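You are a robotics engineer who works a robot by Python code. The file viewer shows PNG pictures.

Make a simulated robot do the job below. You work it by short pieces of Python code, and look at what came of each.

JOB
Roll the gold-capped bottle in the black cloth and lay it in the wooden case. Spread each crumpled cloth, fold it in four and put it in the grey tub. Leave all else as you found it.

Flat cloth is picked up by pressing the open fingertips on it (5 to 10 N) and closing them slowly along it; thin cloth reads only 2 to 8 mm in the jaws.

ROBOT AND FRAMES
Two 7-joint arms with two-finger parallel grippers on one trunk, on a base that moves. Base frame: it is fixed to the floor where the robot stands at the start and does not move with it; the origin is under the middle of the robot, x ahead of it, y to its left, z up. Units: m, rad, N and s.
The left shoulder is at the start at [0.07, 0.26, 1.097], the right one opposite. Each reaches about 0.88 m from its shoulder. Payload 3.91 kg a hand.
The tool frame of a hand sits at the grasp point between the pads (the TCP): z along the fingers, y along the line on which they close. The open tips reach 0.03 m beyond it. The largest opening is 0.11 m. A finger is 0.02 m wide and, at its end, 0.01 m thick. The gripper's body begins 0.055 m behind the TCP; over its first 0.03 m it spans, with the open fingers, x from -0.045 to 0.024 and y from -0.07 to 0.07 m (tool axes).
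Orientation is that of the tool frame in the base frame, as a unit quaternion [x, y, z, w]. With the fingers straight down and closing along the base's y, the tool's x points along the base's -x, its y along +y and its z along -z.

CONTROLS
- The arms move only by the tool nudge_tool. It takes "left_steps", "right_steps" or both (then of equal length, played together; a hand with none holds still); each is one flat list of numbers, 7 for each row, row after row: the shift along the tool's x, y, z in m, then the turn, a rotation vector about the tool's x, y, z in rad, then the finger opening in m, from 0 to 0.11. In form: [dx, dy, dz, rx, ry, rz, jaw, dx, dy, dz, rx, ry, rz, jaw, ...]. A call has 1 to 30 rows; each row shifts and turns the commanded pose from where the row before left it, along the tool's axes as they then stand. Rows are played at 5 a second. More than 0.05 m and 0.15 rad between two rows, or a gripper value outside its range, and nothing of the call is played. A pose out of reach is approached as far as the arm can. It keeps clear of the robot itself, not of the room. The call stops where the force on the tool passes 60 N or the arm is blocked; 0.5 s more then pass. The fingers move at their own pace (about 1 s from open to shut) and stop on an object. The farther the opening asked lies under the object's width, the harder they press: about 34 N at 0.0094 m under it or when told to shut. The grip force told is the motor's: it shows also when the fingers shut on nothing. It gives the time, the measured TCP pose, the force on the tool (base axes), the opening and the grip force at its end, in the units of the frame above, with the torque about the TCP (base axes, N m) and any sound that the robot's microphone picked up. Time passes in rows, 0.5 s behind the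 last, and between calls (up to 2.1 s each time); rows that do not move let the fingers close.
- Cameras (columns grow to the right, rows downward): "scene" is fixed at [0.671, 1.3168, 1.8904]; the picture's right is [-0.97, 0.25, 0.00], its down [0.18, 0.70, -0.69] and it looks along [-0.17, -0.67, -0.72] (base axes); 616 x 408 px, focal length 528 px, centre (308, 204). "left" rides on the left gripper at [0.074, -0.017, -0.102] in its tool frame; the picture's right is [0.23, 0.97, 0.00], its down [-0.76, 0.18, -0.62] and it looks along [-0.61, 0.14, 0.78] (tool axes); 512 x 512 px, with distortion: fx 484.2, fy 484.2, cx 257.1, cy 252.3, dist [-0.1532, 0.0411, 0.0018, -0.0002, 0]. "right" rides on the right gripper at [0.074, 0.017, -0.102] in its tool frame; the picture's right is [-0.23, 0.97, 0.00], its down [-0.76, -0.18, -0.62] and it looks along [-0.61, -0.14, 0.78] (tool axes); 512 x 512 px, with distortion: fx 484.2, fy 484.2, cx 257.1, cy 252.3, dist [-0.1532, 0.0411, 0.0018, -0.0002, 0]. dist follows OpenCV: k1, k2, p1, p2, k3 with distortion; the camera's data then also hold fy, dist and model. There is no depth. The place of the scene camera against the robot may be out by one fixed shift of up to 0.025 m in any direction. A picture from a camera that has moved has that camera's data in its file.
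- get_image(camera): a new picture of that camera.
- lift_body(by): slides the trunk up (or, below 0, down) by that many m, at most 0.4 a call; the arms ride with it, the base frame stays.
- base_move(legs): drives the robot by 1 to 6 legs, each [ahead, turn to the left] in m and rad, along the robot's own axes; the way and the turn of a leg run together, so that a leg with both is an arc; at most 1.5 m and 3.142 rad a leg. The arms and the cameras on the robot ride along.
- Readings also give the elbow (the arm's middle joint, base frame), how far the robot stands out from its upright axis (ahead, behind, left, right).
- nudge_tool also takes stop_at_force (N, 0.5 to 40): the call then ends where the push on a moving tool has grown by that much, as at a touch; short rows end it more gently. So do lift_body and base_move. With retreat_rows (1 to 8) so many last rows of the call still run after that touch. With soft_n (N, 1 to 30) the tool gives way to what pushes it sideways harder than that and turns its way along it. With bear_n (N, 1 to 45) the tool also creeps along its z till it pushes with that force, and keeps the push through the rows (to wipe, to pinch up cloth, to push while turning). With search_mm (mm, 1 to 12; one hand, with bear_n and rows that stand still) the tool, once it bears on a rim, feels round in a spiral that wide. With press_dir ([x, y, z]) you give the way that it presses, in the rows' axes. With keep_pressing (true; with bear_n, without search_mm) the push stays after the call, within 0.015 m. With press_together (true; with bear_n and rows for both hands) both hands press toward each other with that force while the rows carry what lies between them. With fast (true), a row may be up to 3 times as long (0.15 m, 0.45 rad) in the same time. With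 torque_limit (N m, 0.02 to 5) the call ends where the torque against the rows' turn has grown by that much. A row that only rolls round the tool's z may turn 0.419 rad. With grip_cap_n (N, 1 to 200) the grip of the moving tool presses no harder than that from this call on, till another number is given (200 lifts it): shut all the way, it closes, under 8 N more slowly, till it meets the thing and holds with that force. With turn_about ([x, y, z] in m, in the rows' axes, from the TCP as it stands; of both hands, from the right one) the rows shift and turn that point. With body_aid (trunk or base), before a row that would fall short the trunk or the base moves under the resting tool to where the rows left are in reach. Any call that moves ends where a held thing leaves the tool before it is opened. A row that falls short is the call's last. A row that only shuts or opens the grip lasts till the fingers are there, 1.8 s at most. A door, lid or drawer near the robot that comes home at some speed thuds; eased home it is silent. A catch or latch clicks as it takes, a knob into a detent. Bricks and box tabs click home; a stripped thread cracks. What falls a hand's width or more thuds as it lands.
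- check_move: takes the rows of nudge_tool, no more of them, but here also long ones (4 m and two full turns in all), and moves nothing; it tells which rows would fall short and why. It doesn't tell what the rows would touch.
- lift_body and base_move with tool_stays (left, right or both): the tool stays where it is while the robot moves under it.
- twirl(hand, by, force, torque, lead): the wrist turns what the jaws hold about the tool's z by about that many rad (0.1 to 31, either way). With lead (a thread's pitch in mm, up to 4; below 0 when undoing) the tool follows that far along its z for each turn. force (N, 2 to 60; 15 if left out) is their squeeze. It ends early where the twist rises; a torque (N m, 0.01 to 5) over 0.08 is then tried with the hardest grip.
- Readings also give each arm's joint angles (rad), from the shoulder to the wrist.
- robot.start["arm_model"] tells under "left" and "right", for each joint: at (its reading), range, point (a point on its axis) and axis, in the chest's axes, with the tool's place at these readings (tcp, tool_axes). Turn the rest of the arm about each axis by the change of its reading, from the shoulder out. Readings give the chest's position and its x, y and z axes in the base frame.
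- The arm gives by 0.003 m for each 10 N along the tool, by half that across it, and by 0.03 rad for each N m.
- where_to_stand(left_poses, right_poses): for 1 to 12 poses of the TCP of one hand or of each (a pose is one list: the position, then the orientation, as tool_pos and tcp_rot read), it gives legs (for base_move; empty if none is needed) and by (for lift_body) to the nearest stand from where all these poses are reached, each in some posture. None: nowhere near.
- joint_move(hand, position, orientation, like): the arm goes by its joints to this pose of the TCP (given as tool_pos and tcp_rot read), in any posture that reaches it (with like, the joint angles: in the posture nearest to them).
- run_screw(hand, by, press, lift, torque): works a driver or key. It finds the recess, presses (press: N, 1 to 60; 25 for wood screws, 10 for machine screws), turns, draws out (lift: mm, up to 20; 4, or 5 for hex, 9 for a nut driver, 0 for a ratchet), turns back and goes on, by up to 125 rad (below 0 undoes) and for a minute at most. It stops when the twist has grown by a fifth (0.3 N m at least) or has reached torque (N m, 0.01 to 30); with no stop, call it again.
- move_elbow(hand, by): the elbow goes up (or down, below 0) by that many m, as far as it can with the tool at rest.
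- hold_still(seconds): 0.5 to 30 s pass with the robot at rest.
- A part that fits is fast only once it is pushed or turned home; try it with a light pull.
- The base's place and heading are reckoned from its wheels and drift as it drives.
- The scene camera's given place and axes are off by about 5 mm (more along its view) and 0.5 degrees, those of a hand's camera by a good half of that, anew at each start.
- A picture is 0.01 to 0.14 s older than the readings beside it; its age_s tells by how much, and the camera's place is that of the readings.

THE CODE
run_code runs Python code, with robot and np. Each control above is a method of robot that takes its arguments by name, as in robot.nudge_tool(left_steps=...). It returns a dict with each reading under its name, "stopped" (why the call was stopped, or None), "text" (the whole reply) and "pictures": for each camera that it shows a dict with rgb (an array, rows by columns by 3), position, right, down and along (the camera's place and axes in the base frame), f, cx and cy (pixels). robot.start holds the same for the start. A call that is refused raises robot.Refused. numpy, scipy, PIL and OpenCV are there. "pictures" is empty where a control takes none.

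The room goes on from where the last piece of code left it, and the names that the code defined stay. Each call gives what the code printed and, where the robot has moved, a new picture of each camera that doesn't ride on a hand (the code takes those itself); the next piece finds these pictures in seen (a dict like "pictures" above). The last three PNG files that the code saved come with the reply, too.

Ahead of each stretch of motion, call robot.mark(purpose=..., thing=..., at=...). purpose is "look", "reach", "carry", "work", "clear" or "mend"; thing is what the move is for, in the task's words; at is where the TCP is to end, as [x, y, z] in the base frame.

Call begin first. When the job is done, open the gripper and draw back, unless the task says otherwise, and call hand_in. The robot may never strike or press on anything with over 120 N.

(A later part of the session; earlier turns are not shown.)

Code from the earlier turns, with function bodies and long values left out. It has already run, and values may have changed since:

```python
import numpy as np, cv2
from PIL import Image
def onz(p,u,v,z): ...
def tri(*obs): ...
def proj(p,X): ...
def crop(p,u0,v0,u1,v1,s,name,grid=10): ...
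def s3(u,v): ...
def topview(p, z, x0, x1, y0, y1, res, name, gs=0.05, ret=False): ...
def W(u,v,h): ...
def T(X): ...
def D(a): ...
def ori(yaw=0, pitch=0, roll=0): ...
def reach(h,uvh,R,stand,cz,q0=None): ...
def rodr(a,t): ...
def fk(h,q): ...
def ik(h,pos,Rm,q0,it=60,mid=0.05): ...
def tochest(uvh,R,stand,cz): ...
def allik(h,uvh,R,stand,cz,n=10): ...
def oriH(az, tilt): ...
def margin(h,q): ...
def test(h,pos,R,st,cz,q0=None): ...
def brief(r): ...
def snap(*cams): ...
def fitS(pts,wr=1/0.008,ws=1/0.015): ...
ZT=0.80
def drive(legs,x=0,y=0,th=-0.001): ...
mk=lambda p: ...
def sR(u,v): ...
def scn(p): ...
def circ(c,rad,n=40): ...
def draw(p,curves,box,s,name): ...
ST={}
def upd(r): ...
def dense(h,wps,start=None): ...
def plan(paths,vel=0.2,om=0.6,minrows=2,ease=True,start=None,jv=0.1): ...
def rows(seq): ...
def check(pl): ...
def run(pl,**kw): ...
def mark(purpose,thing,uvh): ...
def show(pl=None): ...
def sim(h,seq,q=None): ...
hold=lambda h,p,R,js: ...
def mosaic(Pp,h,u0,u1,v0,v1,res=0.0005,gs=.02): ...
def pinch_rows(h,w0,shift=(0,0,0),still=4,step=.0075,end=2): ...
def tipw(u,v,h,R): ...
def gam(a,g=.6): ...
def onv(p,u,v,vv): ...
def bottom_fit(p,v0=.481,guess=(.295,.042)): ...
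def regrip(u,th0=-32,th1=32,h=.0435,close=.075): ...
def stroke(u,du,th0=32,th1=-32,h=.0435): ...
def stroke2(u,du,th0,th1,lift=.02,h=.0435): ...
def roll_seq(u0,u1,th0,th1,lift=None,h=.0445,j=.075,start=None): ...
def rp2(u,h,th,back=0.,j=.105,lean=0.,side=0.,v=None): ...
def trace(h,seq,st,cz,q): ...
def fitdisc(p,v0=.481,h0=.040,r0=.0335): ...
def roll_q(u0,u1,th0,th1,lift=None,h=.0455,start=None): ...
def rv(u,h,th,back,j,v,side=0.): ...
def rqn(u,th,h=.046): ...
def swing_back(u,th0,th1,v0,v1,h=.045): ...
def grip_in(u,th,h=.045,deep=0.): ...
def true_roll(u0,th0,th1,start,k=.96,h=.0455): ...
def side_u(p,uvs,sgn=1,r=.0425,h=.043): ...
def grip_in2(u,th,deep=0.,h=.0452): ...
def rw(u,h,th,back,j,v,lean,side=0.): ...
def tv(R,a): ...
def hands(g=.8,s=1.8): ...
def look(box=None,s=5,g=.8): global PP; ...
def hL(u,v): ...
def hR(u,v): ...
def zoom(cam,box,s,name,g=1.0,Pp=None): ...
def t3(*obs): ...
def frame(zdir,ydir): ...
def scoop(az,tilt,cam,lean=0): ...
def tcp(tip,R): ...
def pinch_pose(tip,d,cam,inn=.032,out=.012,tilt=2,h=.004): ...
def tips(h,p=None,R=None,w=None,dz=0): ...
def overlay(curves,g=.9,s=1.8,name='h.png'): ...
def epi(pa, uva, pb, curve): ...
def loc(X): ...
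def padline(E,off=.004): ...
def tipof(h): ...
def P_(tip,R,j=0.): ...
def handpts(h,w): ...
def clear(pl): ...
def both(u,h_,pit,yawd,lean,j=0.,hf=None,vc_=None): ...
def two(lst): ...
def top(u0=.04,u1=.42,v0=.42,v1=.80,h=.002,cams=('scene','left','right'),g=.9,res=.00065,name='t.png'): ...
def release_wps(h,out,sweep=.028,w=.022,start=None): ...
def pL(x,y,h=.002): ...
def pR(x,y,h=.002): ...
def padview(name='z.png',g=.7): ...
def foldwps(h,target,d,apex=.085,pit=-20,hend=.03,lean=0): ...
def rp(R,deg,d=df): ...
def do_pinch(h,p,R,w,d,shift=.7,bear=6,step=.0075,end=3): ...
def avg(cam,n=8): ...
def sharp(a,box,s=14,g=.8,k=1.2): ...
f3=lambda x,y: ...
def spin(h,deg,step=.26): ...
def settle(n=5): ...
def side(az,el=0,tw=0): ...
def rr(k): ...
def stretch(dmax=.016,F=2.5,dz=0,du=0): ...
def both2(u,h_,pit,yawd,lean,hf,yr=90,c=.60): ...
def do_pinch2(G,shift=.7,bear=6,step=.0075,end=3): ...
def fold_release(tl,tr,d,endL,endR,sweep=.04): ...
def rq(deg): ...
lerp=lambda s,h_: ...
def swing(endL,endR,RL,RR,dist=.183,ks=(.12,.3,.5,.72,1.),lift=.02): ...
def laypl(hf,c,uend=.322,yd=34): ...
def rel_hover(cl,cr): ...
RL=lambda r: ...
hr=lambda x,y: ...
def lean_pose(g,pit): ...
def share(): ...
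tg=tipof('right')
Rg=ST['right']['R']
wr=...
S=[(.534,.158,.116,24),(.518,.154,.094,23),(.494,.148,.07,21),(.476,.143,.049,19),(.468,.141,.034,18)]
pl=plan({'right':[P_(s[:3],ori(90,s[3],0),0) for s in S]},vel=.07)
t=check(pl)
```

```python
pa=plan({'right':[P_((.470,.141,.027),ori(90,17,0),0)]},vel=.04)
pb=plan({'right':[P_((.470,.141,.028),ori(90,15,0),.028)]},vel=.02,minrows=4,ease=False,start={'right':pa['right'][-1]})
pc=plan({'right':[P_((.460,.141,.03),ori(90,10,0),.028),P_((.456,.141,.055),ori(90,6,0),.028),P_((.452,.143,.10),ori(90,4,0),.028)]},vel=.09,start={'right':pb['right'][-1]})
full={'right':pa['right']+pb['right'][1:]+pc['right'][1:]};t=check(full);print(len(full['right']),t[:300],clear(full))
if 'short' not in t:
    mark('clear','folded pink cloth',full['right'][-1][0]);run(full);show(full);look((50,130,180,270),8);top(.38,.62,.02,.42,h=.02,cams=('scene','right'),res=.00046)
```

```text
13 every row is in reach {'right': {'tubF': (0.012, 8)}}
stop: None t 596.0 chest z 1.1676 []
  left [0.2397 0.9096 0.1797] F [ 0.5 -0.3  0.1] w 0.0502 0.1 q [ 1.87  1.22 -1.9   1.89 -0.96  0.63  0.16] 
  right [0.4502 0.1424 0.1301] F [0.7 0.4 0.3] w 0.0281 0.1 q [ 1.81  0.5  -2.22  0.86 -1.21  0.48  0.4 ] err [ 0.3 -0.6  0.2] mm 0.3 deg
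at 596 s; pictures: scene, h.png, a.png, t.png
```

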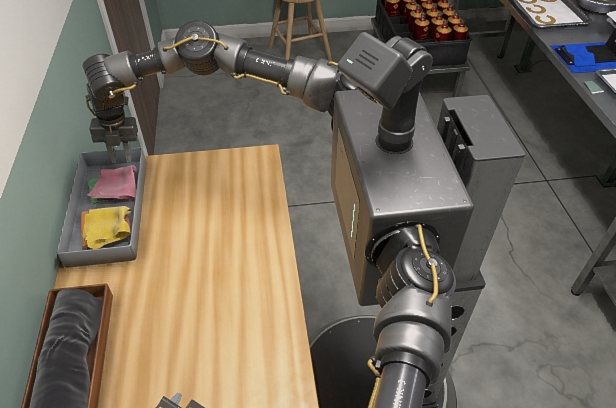

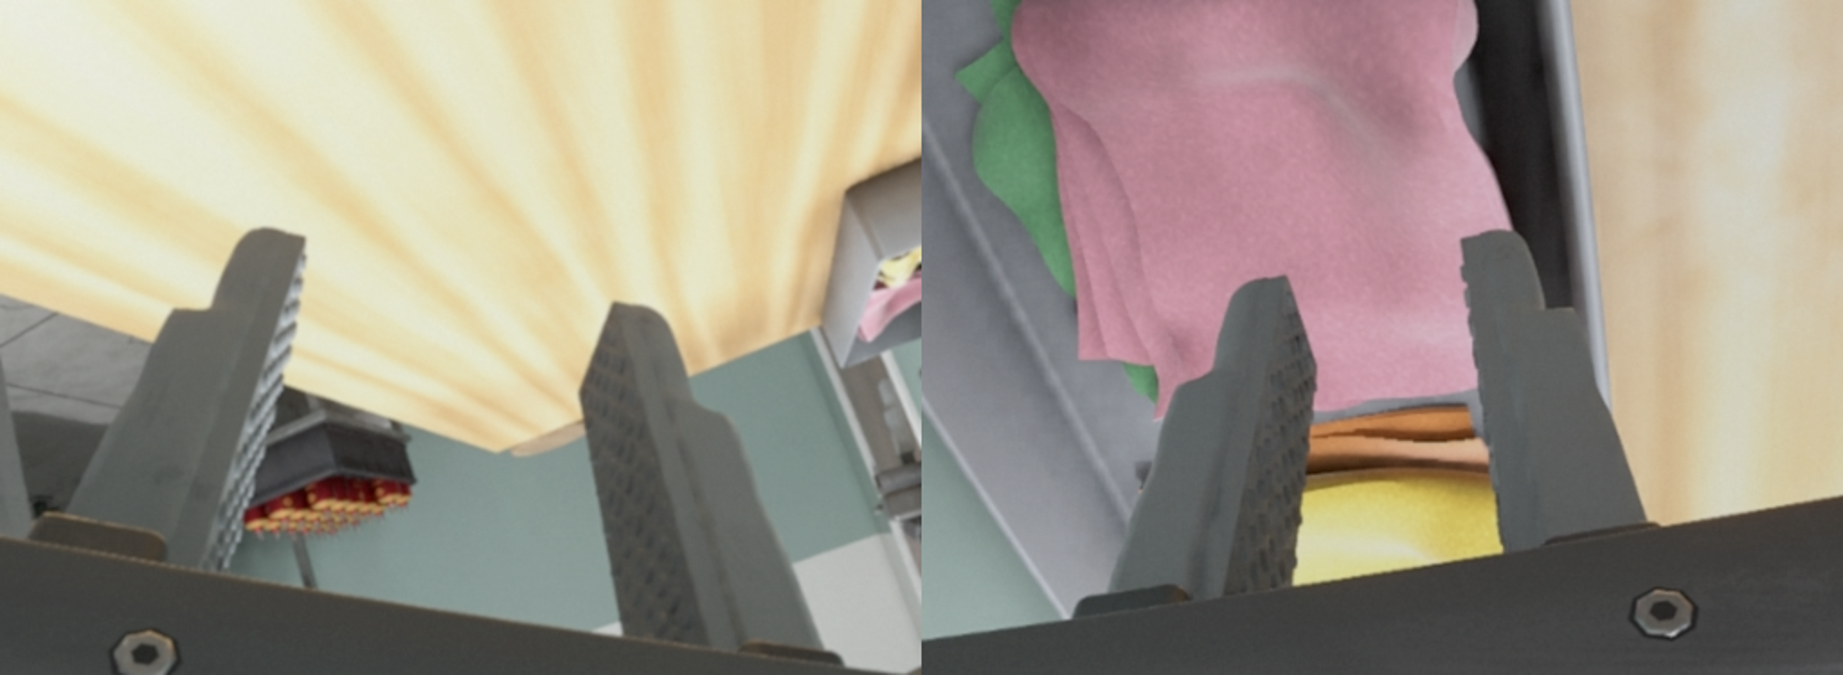

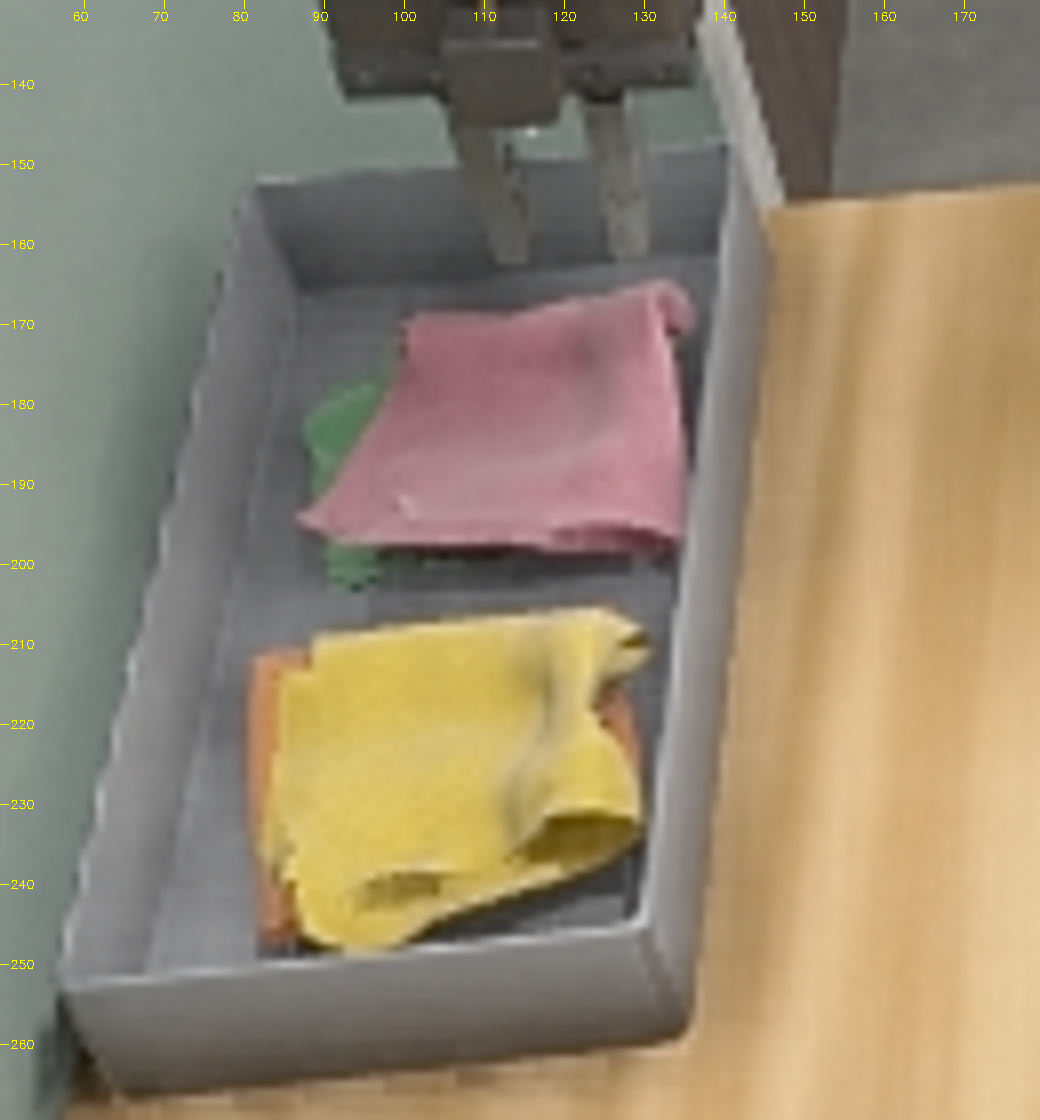

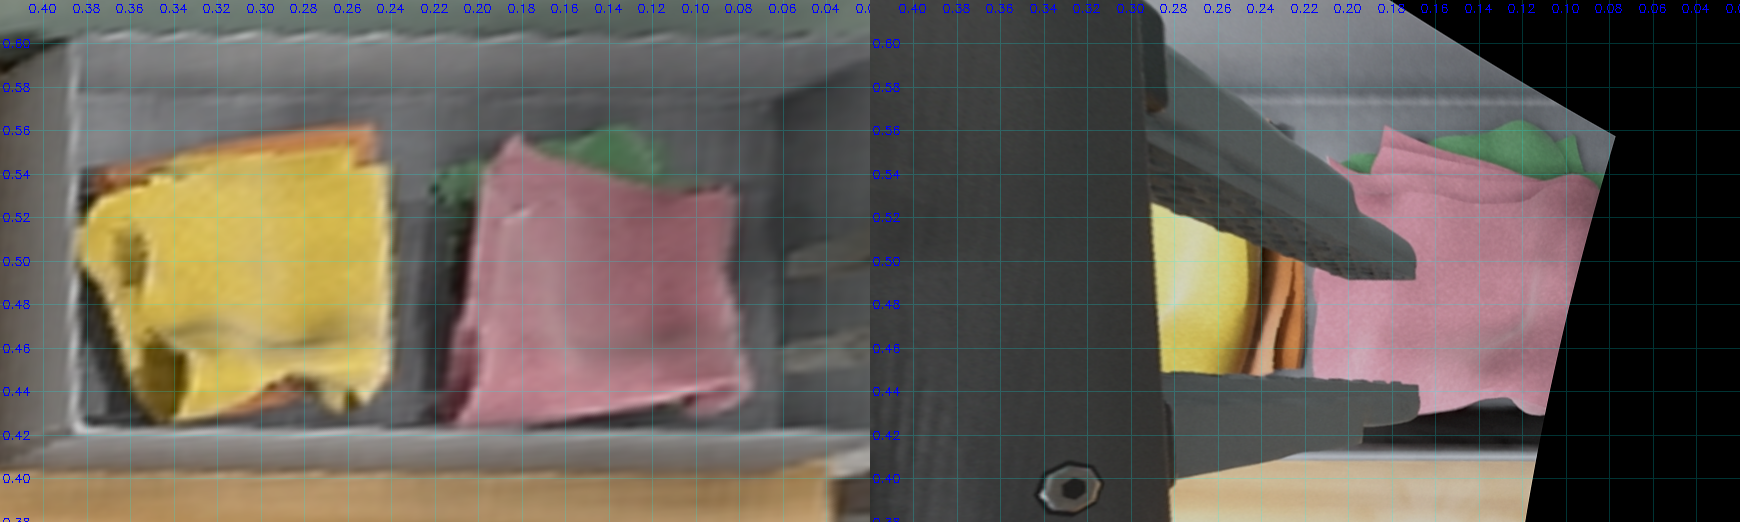

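```python
a=avg('left',6);s_=avg('scene',8);b=avg('right',3)
Image.fromarray(sharp(s_['rgb'],(75,155,145,255),12,1.,1.)).save('a.png')
Image.fromarray(sharp(a['rgb'],(455,110,512,210),11,1.1,1.)).save('b.png')
Image.fromarray(sharp(b['rgb'],(0,0,400,320),3,1.2,.8)).save('h.png')
print('top corner',t3((s_,101,193.5),(b,140,205)),'low corner',t3((s_,87,194.5),(b,88,199)))
```

```text
top corner (array([0.5237, 0.188 , 0.0261]), array([6.7, 6.7])) low corner (array([0.5593, 0.1829, 0.0201]), array([2.1, 2.1]))
at 596 s; pictures: a.png, b.png, h.png
```

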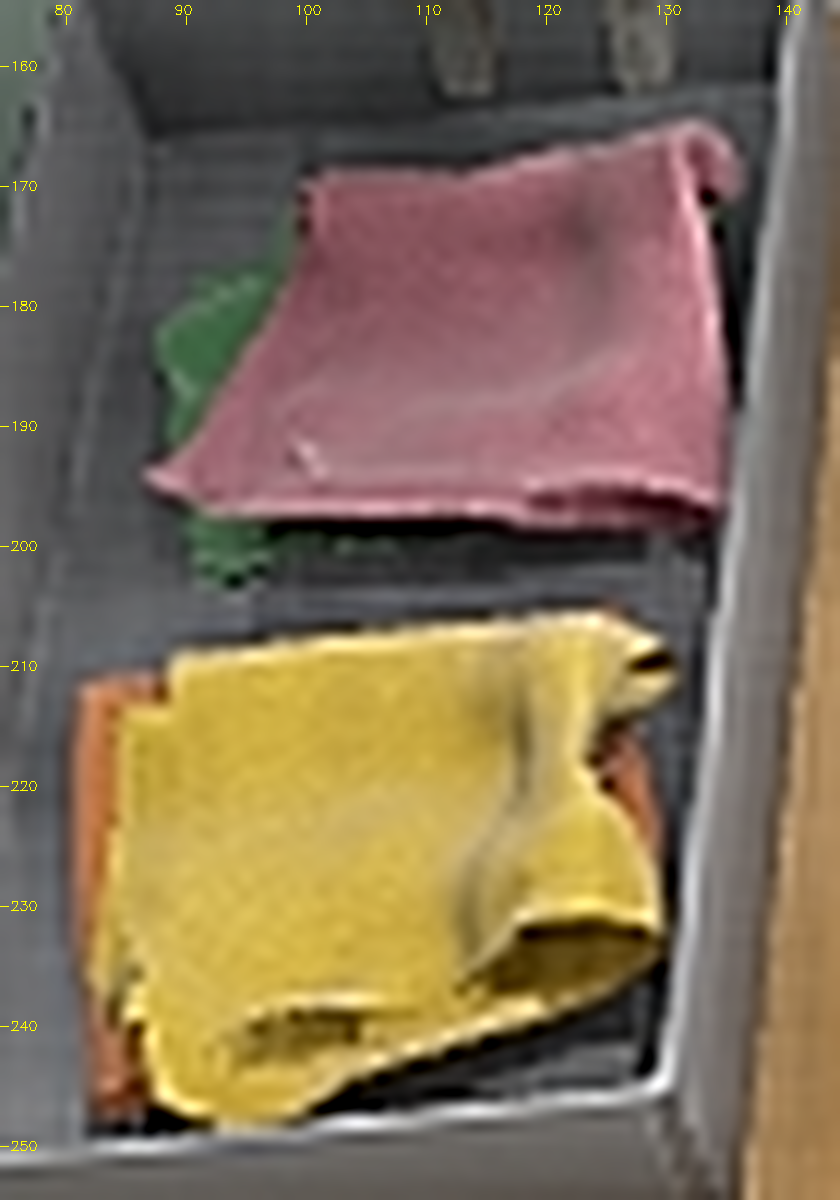

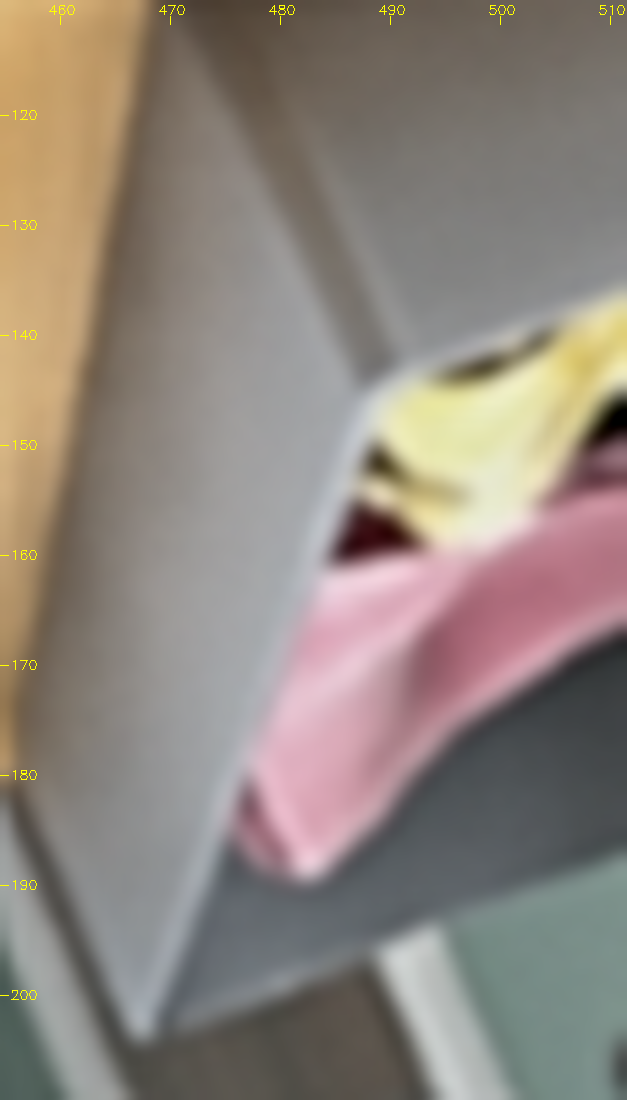

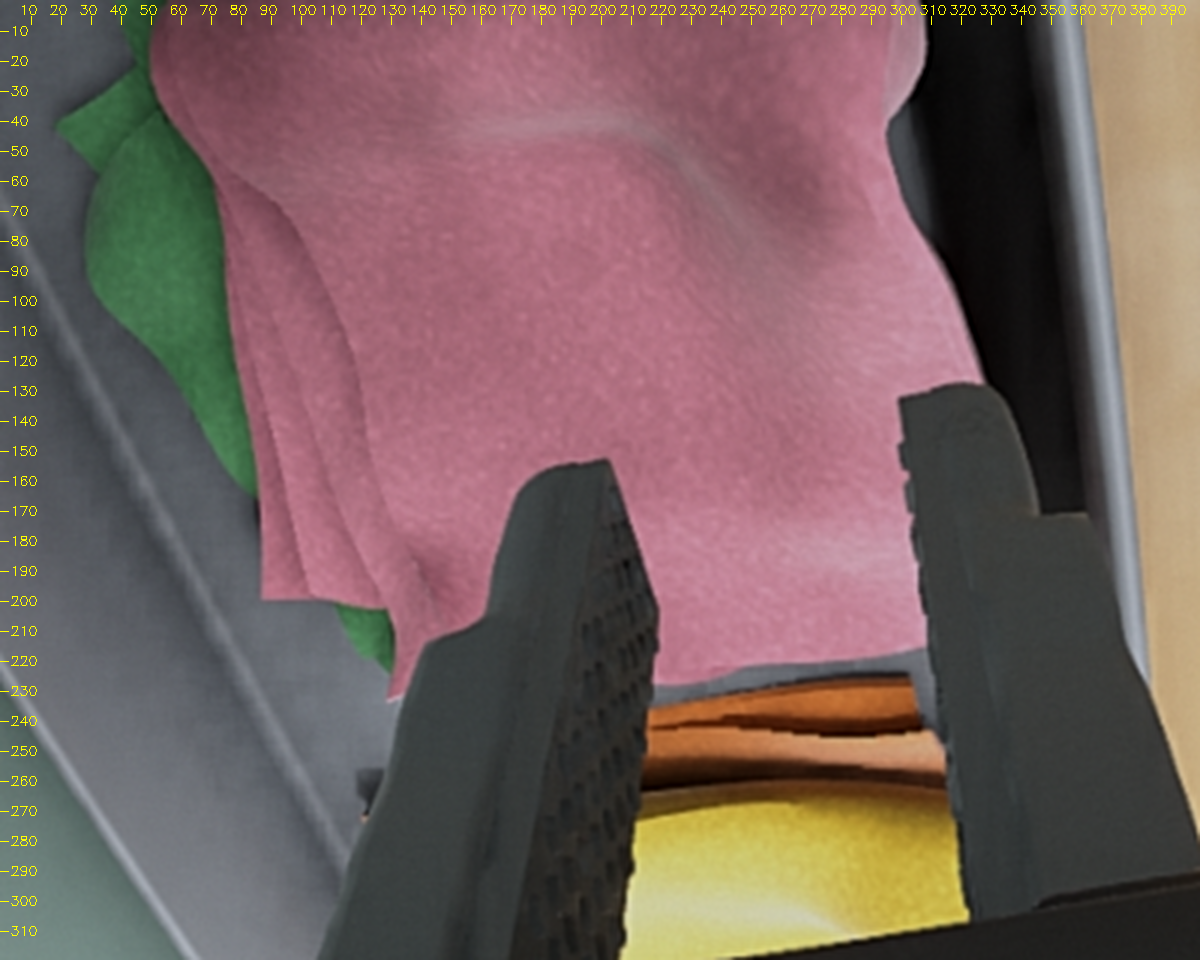

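```python
print('pink near-right top',t3((s_,132,165),(a,482.5,189)))
print('pink near-left',epi(s_,(126,194),a,[(484,161),(497,158),(505,155)]))
print('yellow tube top',epi(s_,(123,231.3),a,[(493,144.5),(500,143),(506,139)]))
print('yellow ridge',epi(s_,(121,213),a,[(492,159),(498,159),(504,154)]))
for h_ in(.02,.03,.04,.05): print(h_,T(onz(s_,123,231.3,ZT+h_)).round(3),T(onz(s_,121,238,ZT+h_)).round(3))
```

```text
pink near-right top (array([0.4381, 0.1095, 0.0494]), array([4.6, 4.6]))
pink near-left (array([0.4484, 0.1994, 0.023 ]), 0.1)
yellow tube top (array([0.4371, 0.3545, 0.0417]), 0.0)
yellow ridge (array([0.4459, 0.2962, 0.0495]), 0.0)
0.02 [0.444 0.335 0.02 ] [0.447 0.358 0.02 ]
0.03 [0.441 0.344 0.03 ] [0.444 0.366 0.03 ]
0.04 [0.438 0.353 0.04 ] [0.441 0.375 0.04 ]
0.05 [0.434 0.362 0.05 ] [0.437 0.384 0.05 ]
at 596 s; pictures: none, as the robot has not moved
```

```python
Rp=ori(180,4,0)
def pat(u,v,w,via):
    pl=plan({'right':via+[P_((u,v,.045),Rp,w)]},vel=.12,om=.7)
    p0=pl['right'][-1][0];dn=[(p0-[0,0,.005*i],Rp,w) for i in range(0,9)]
    t=check({'right':pl['right']+dn[1:]});print(len(pl['right']),t[:200],clear({'right':pl['right']+dn[1:]}))
    if 'short' in t: return
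    mark('work','folded cloth in the tub (pat flat)',dn[-2][0]);run(pl);run({'right':dn},stop_at_force=5);show();print(tipof('right'))
pat(.452,.138,.046,[P_((.456,.14,.085),ori(150,4,0),.036)])
look((50,130,180,270),8)
```

```text
14 every row is in reach {'right': {'tubF': (0.025, 21)}}
stop: stopped in row 7 (right hand): the force on the tool changed by as much as was asked; the commanded pose now lies on the row's line, as far along as the tool got t 601.0 chest z 1.1673 []
  left [0.2393 0.9098 0.1798] F [ 0.6 -0.1  0.1] w 0.0502 0.1 q [ 1.87  1.22 -1.9   1.89 -0.96  0.63  0.16] 
  right [0.4497 0.1385 0.0515] F [0.3 0.3 0.5] w 0.0461 0.1 q [ 1.66  0.49 -2.22  0.8  -1.1   0.44 -1.16] 
[0.45167329 0.13853304 0.02156537]
at 601 s; pictures: scene, h.png, a.png
```

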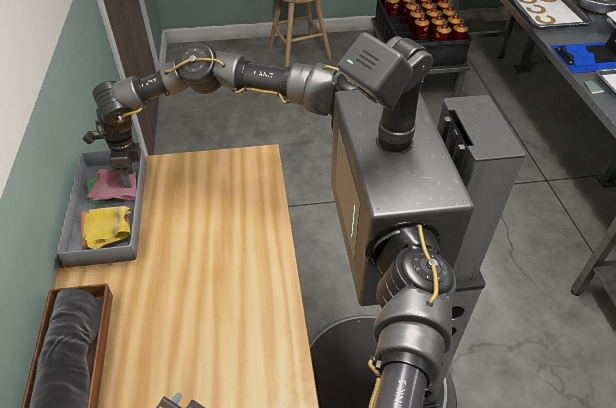

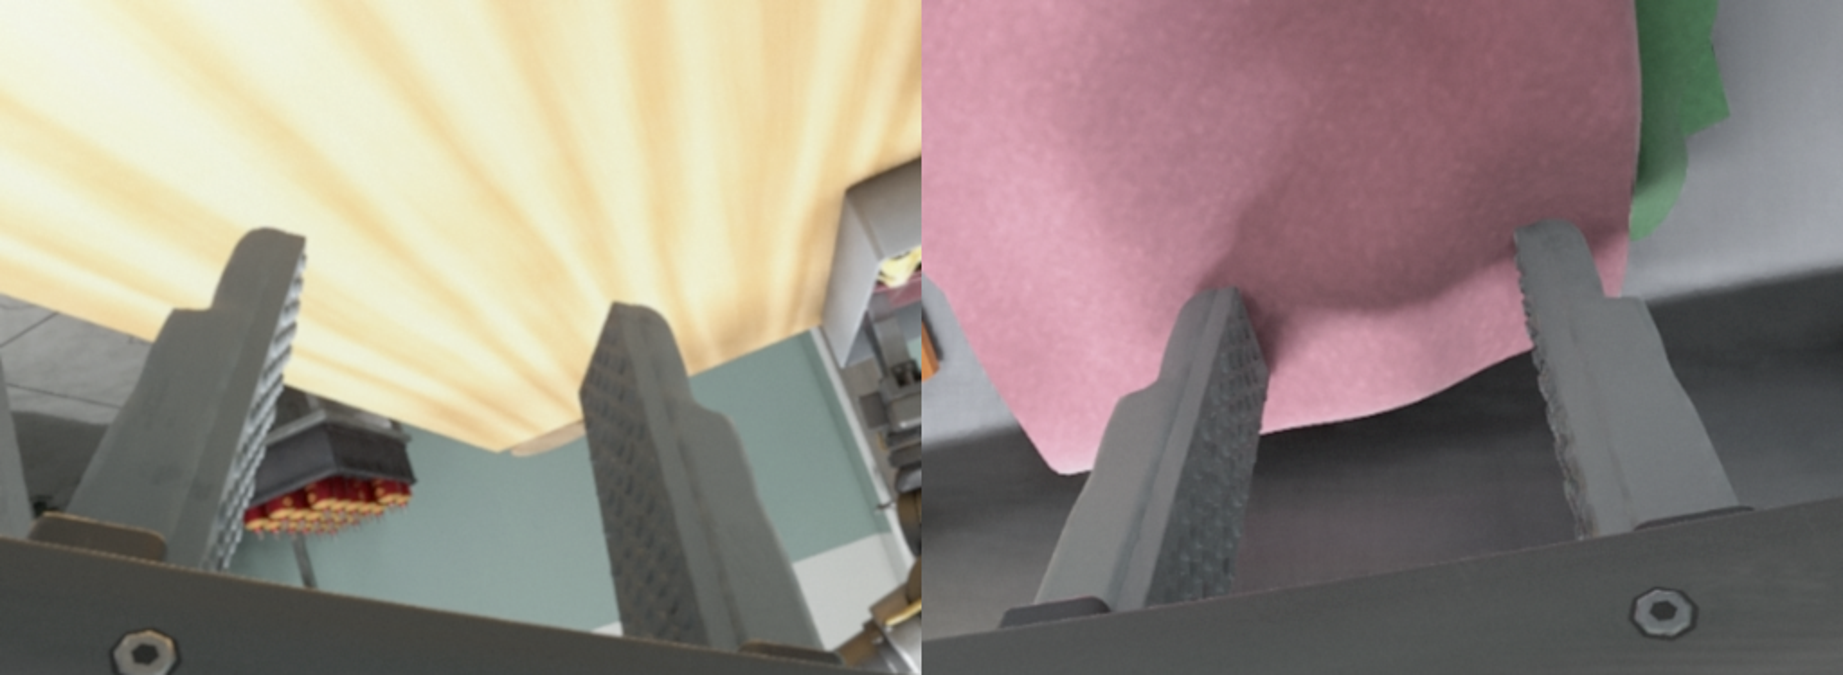

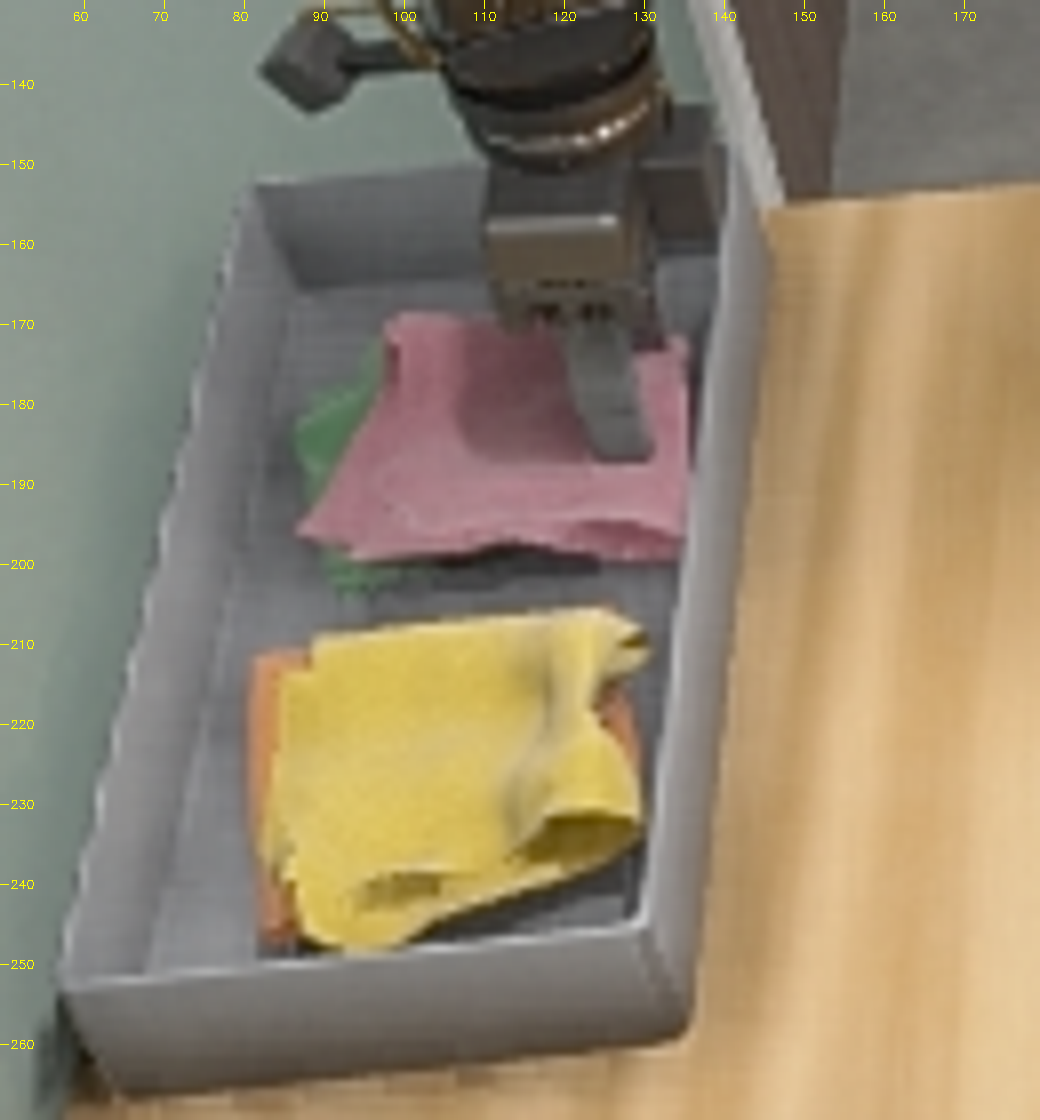

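```python
pat(.450,.312,.046,[P_((.452,.145,.052),Rp,.046),P_((.452,.225,.075),Rp,.046),P_((.450,.303,.064),Rp,.046)])
look((50,130,180,270),8)
```

```text
11 every row is in reach {'right': {'tubF': (0.023, 18)}}
stop: stopped in row 8 (right hand): the force on the tool changed by as much as was asked; the commanded pose now lies on the row's line, as far along as the tool got t 605.7 chest z 1.1672 []
  left [0.2395 0.9098 0.1796] F [ 0.7 -0.1  0.1] w 0.0502 0.1 q [ 1.87  1.22 -1.9   1.89 -0.96  0.63  0.16] 
  right [0.4491 0.3116 0.0443] F [-0.1  0.3  2.6] w 0.0461 0.9 q [ 1.63  0.31 -2.04  1.   -1.16  0.24 -0.83] 
[0.45127448 0.31163857 0.01438215]
at 606 s; pictures: scene, h.png, a.png
```

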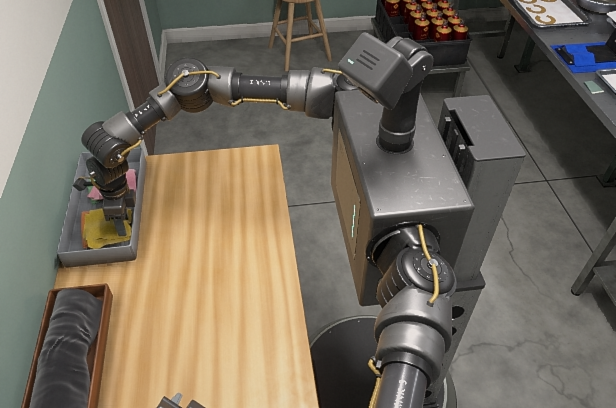

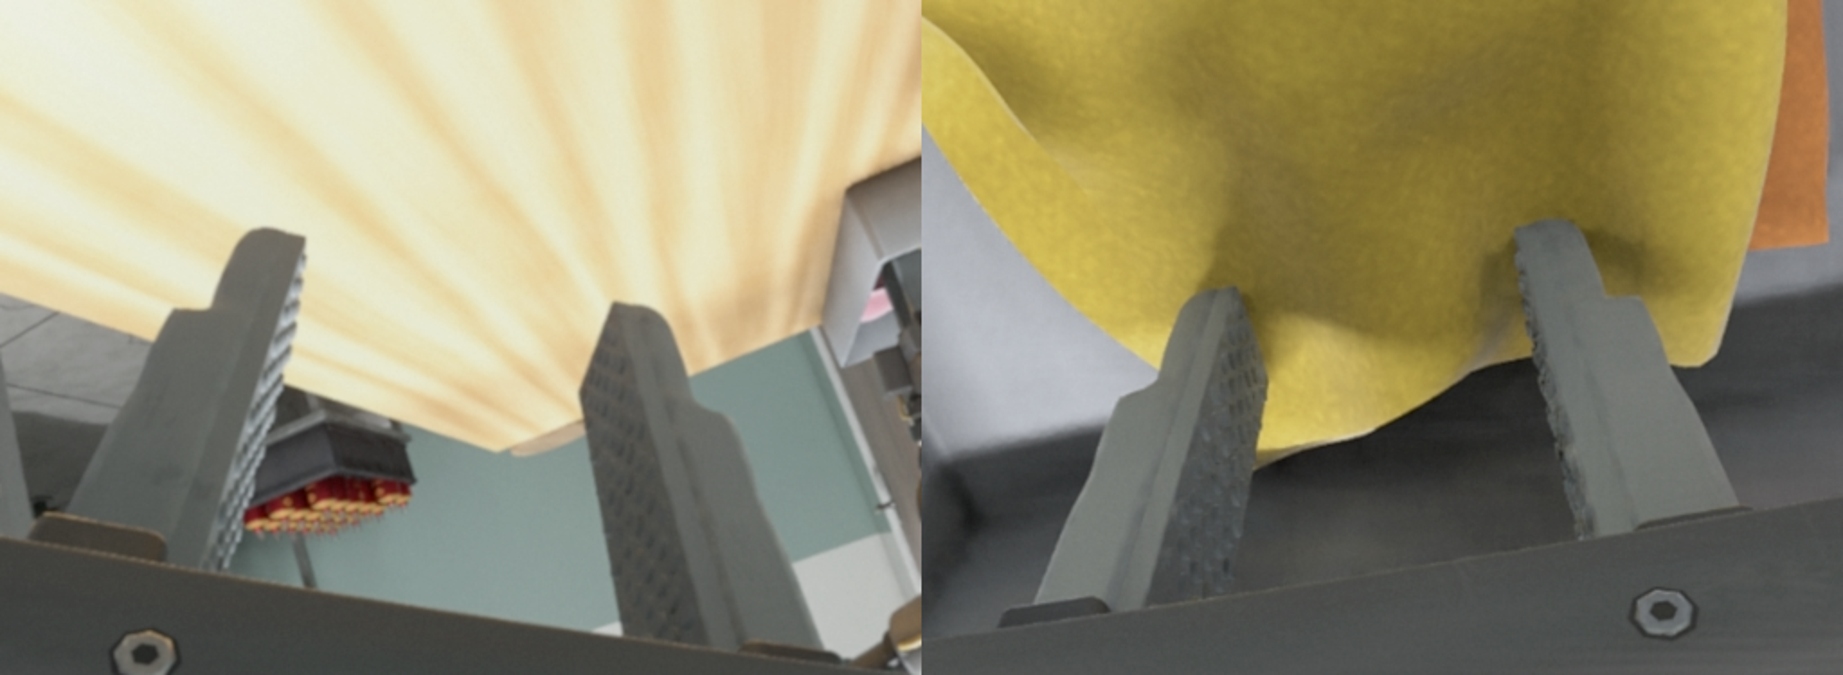

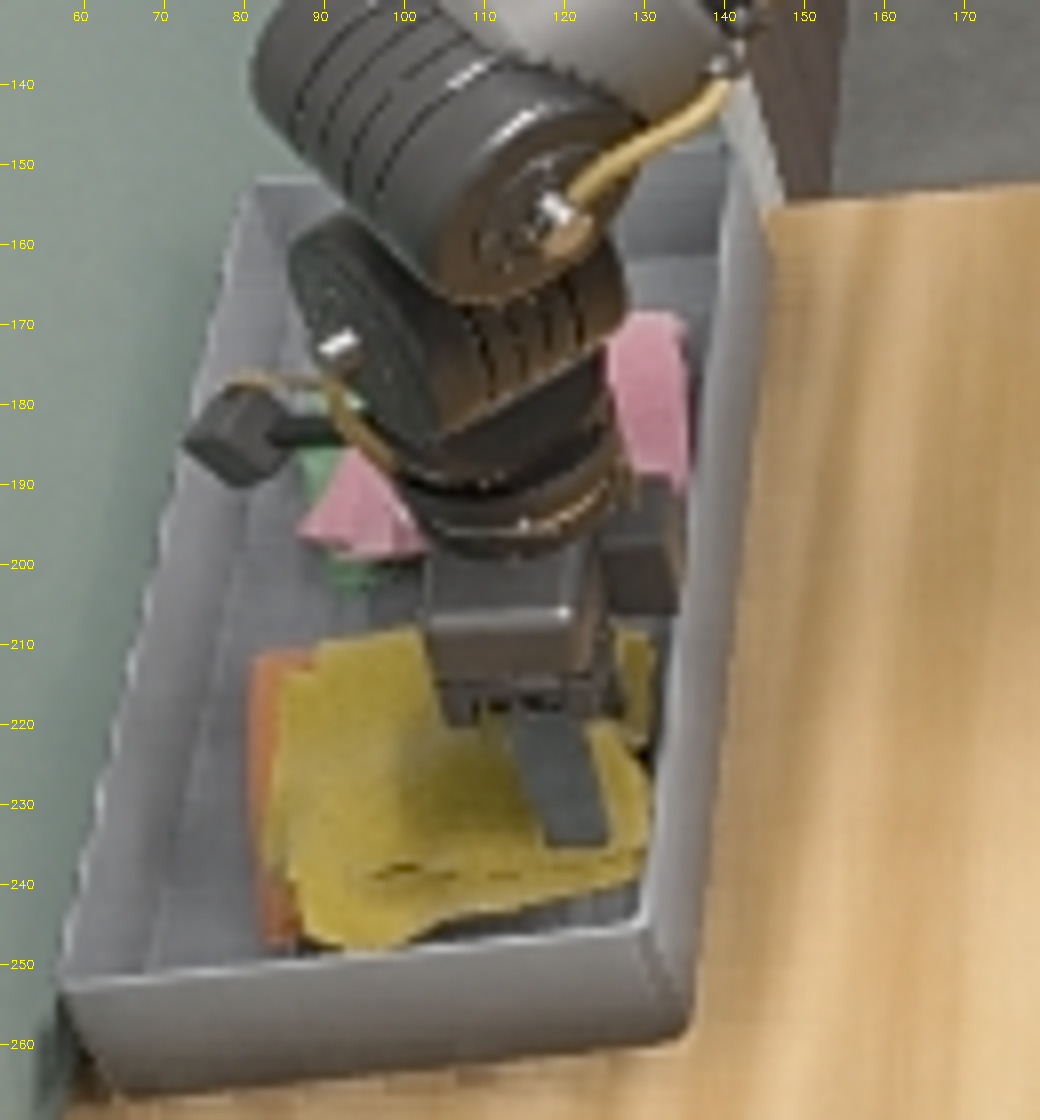

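```python
tg=tipof('right')
pl=plan({'right':[P_(tg+[0,0,.04],Rp,.046),P_((.44,.31,.115),Rp,.055),P_((.35,.28,.18),ori(175,2,0),.07),P_((.25,.24,.20),ori(170,0,5),.08)]},vel=.15);t=check(pl);print(len(pl['right']),t[:200],clear(pl))
if 'short' not in t:
    mark('clear','grey tub',pl['right'][-1][0]);run(pl);show(pl);look()
    s_=avg('scene',8)
    Image.fromarray(sharp(s_['rgb'],(50,140,155,275),9,1.,1.)).save('a.png')
    Image.fromarray(sharp(s_['rgb'],(10,270,130,408),7,.7,1.)).save('b.png')
    q=dict(s_);q['rgb']=np.clip(s_['rgb'],0,255).astype(np.uint8);PP['scene']=q;top(.38,.62,.02,.44,h=.02,cams=('scene',),res=.0003)
```

```text
13 every row is in reach {'right': {'tubF': (0.026, 0)}}
stop: None t 608.6 chest z 1.1666 []
  left [0.2395 0.9093 0.18  ] F [ 0.7 -0.1  0.3] w 0.0502 0.2 q [ 1.87  1.22 -1.9   1.89 -0.96  0.63  0.16] 
  right [0.25   0.2384 0.2288] F [ 0.1  0.4 -0.1] w 0.08 0.1 q [ 2.22  0.83 -2.1   2.01 -1.29  0.42 -0.26] err [-0.   1.1 -1.1] mm 0.4 deg
at 609 s; pictures: scene, a.png, b.png, t.png
```

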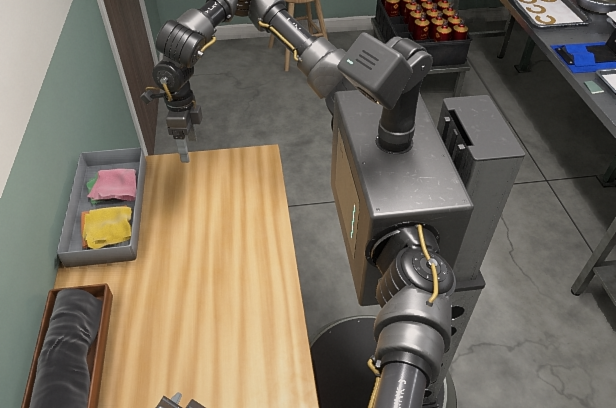

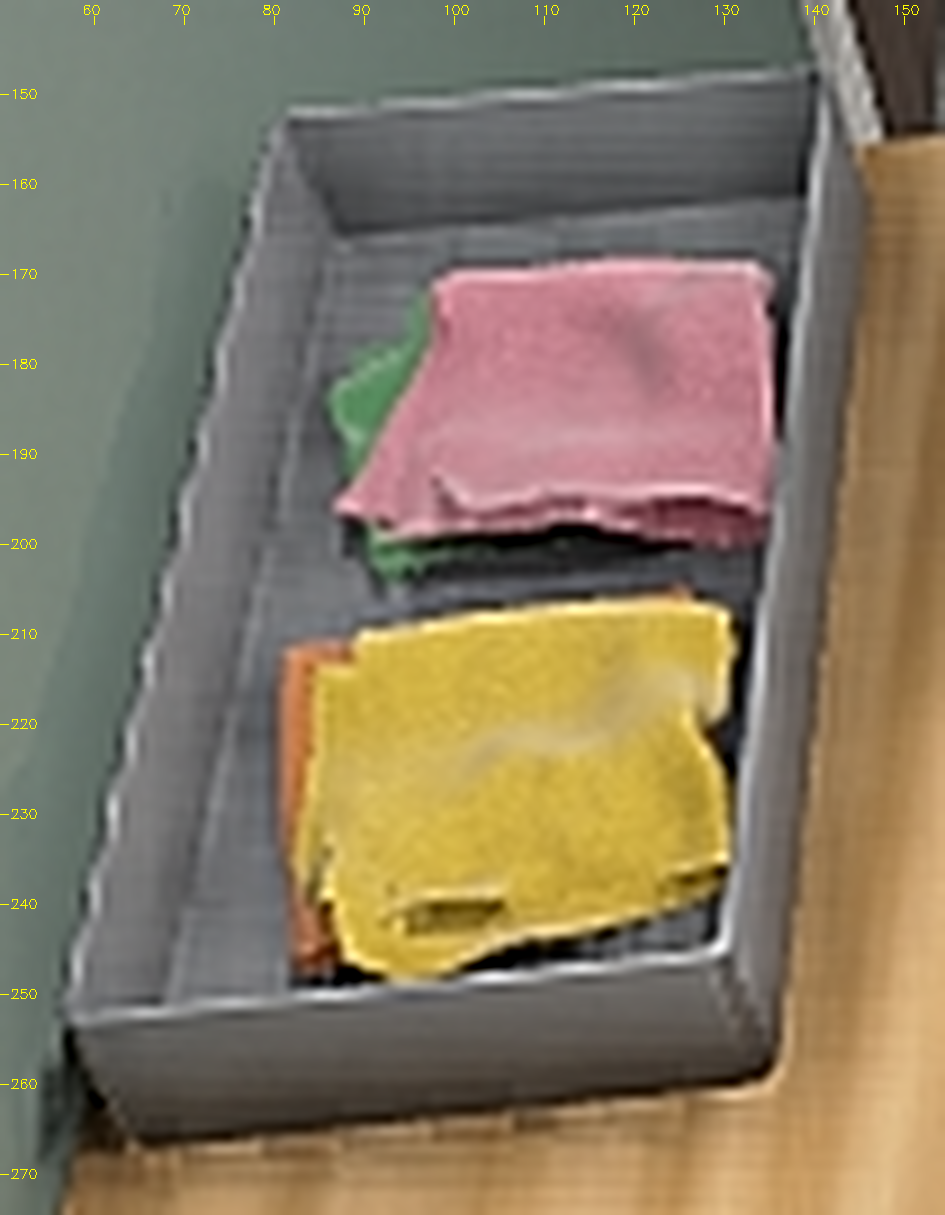

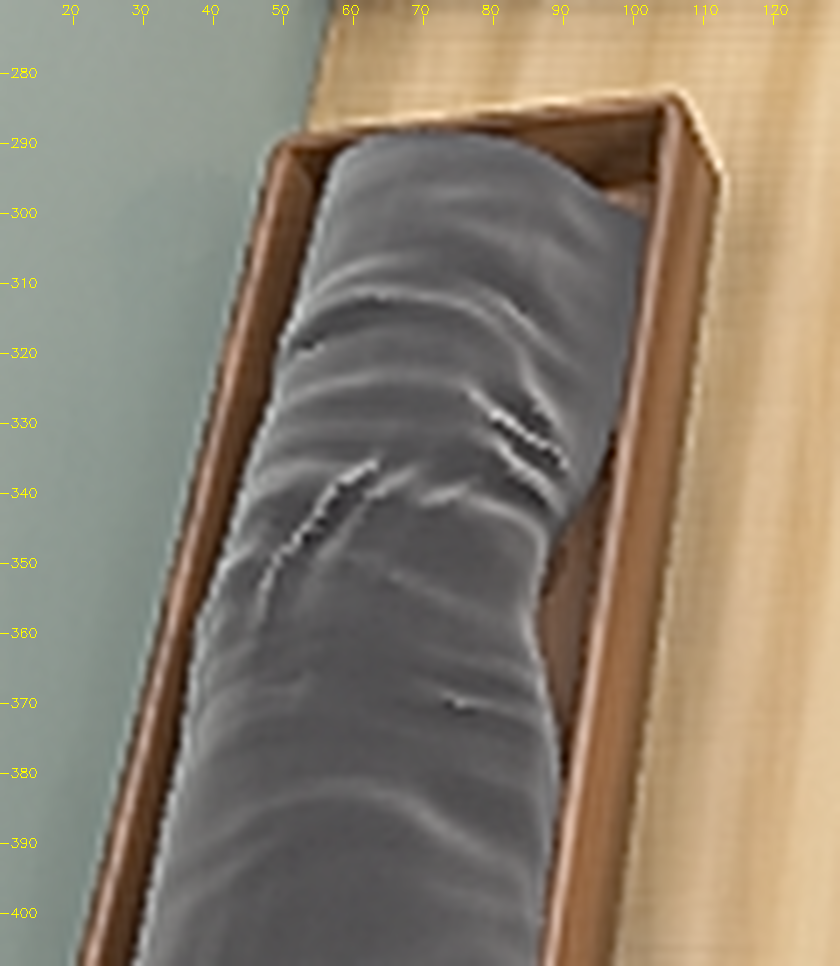

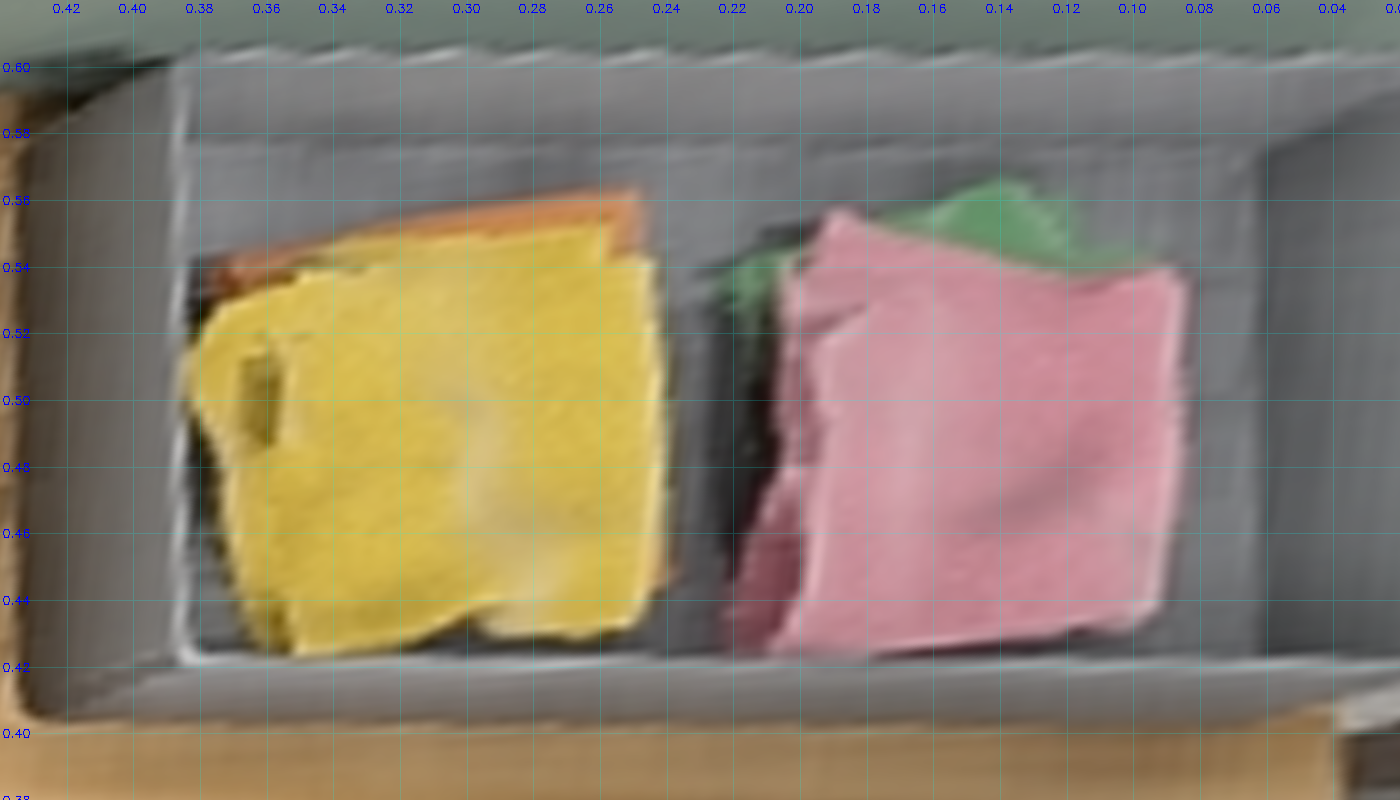

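```python
st=robot.start['pictures'];print(list(st.keys()))
now=robot.get_image(camera='scene')['pictures']['scene']
im=np.hstack([st['scene']['rgb'],now['rgb']]);Image.fromarray(im.astype(np.uint8)).resize((1848,612),Image.BICUBIC).save('a.png')
ims=[st[k]['rgb'] for k in('left','right') if k in st]
if ims: Image.fromarray(np.hstack(ims).astype(np.uint8)).save('b.png')
for nm in('SA','PY','P2'):
    x=globals().get(nm);print(nm,type(x),list(x.keys())[:8] if isinstance(x,dict) else None)
```

```text
['scene', 'right', 'left']
SA <class 'dict'> ['position', 'right', 'down', 'along', 'f', 'cx', 'cy', 'age_s']
PY <class 'dict'> ['position', 'right', 'down', 'along', 'f', 'cx', 'cy', 'fy']
P2 <class 'dict'> ['scene', 'left', 'right']
at 609 s; pictures: a.png, b.png
```

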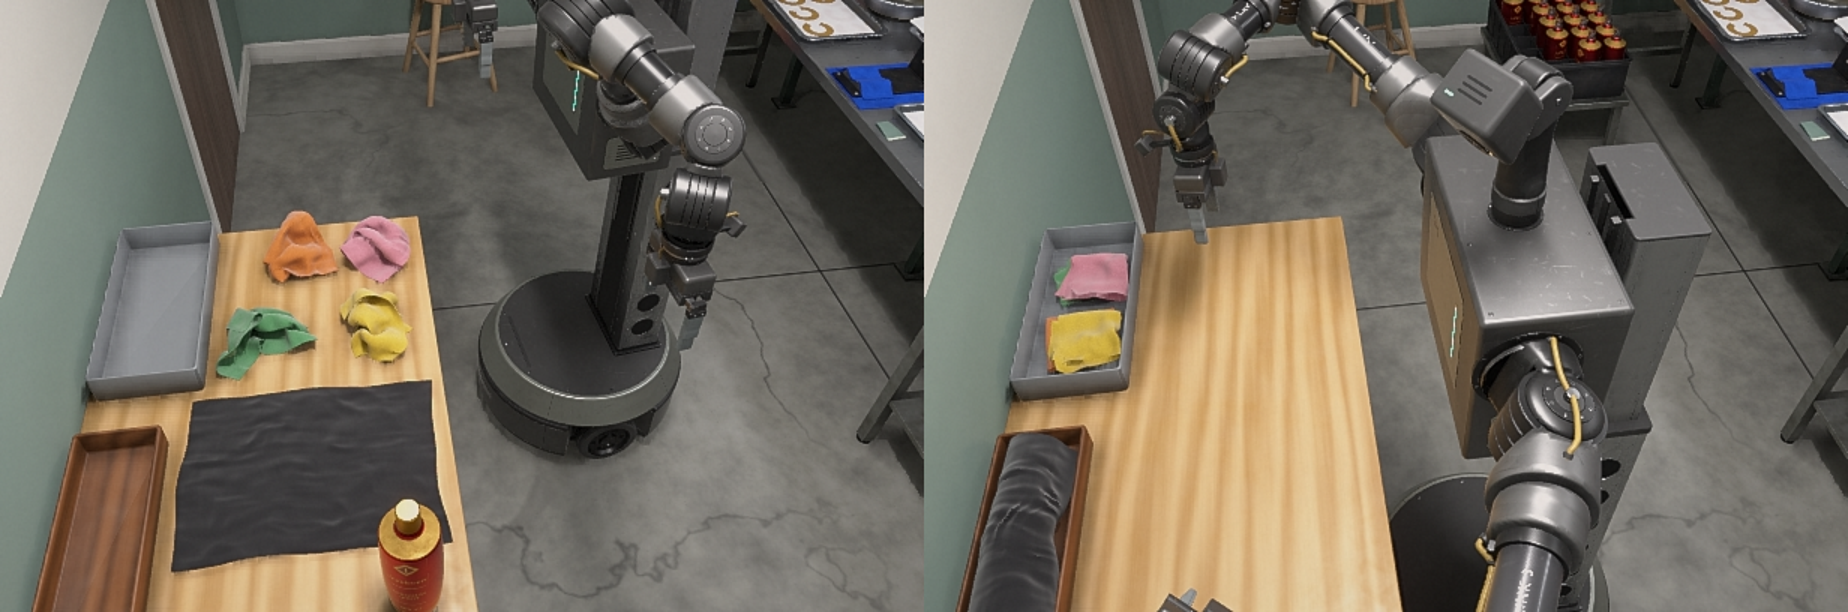

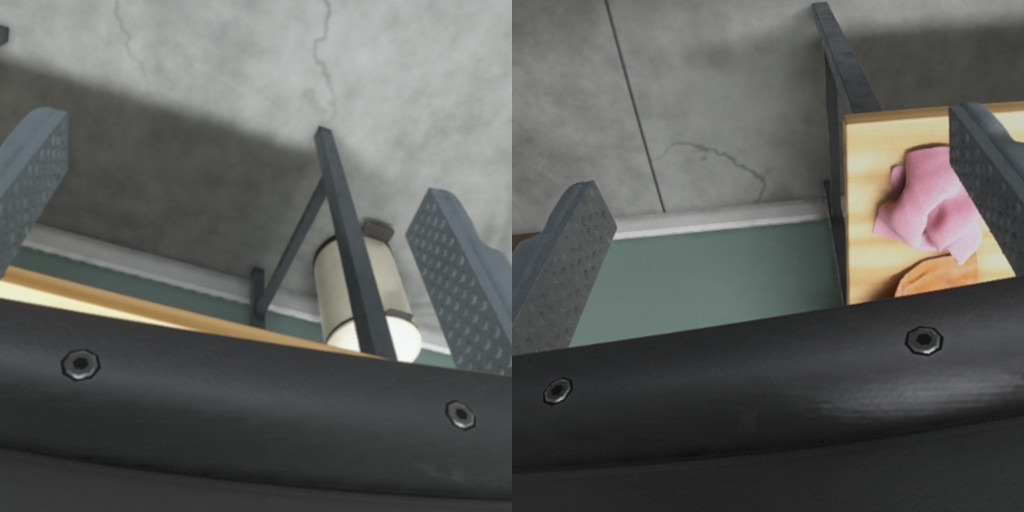

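Request:
hand_in()

```text
Handed in.
```

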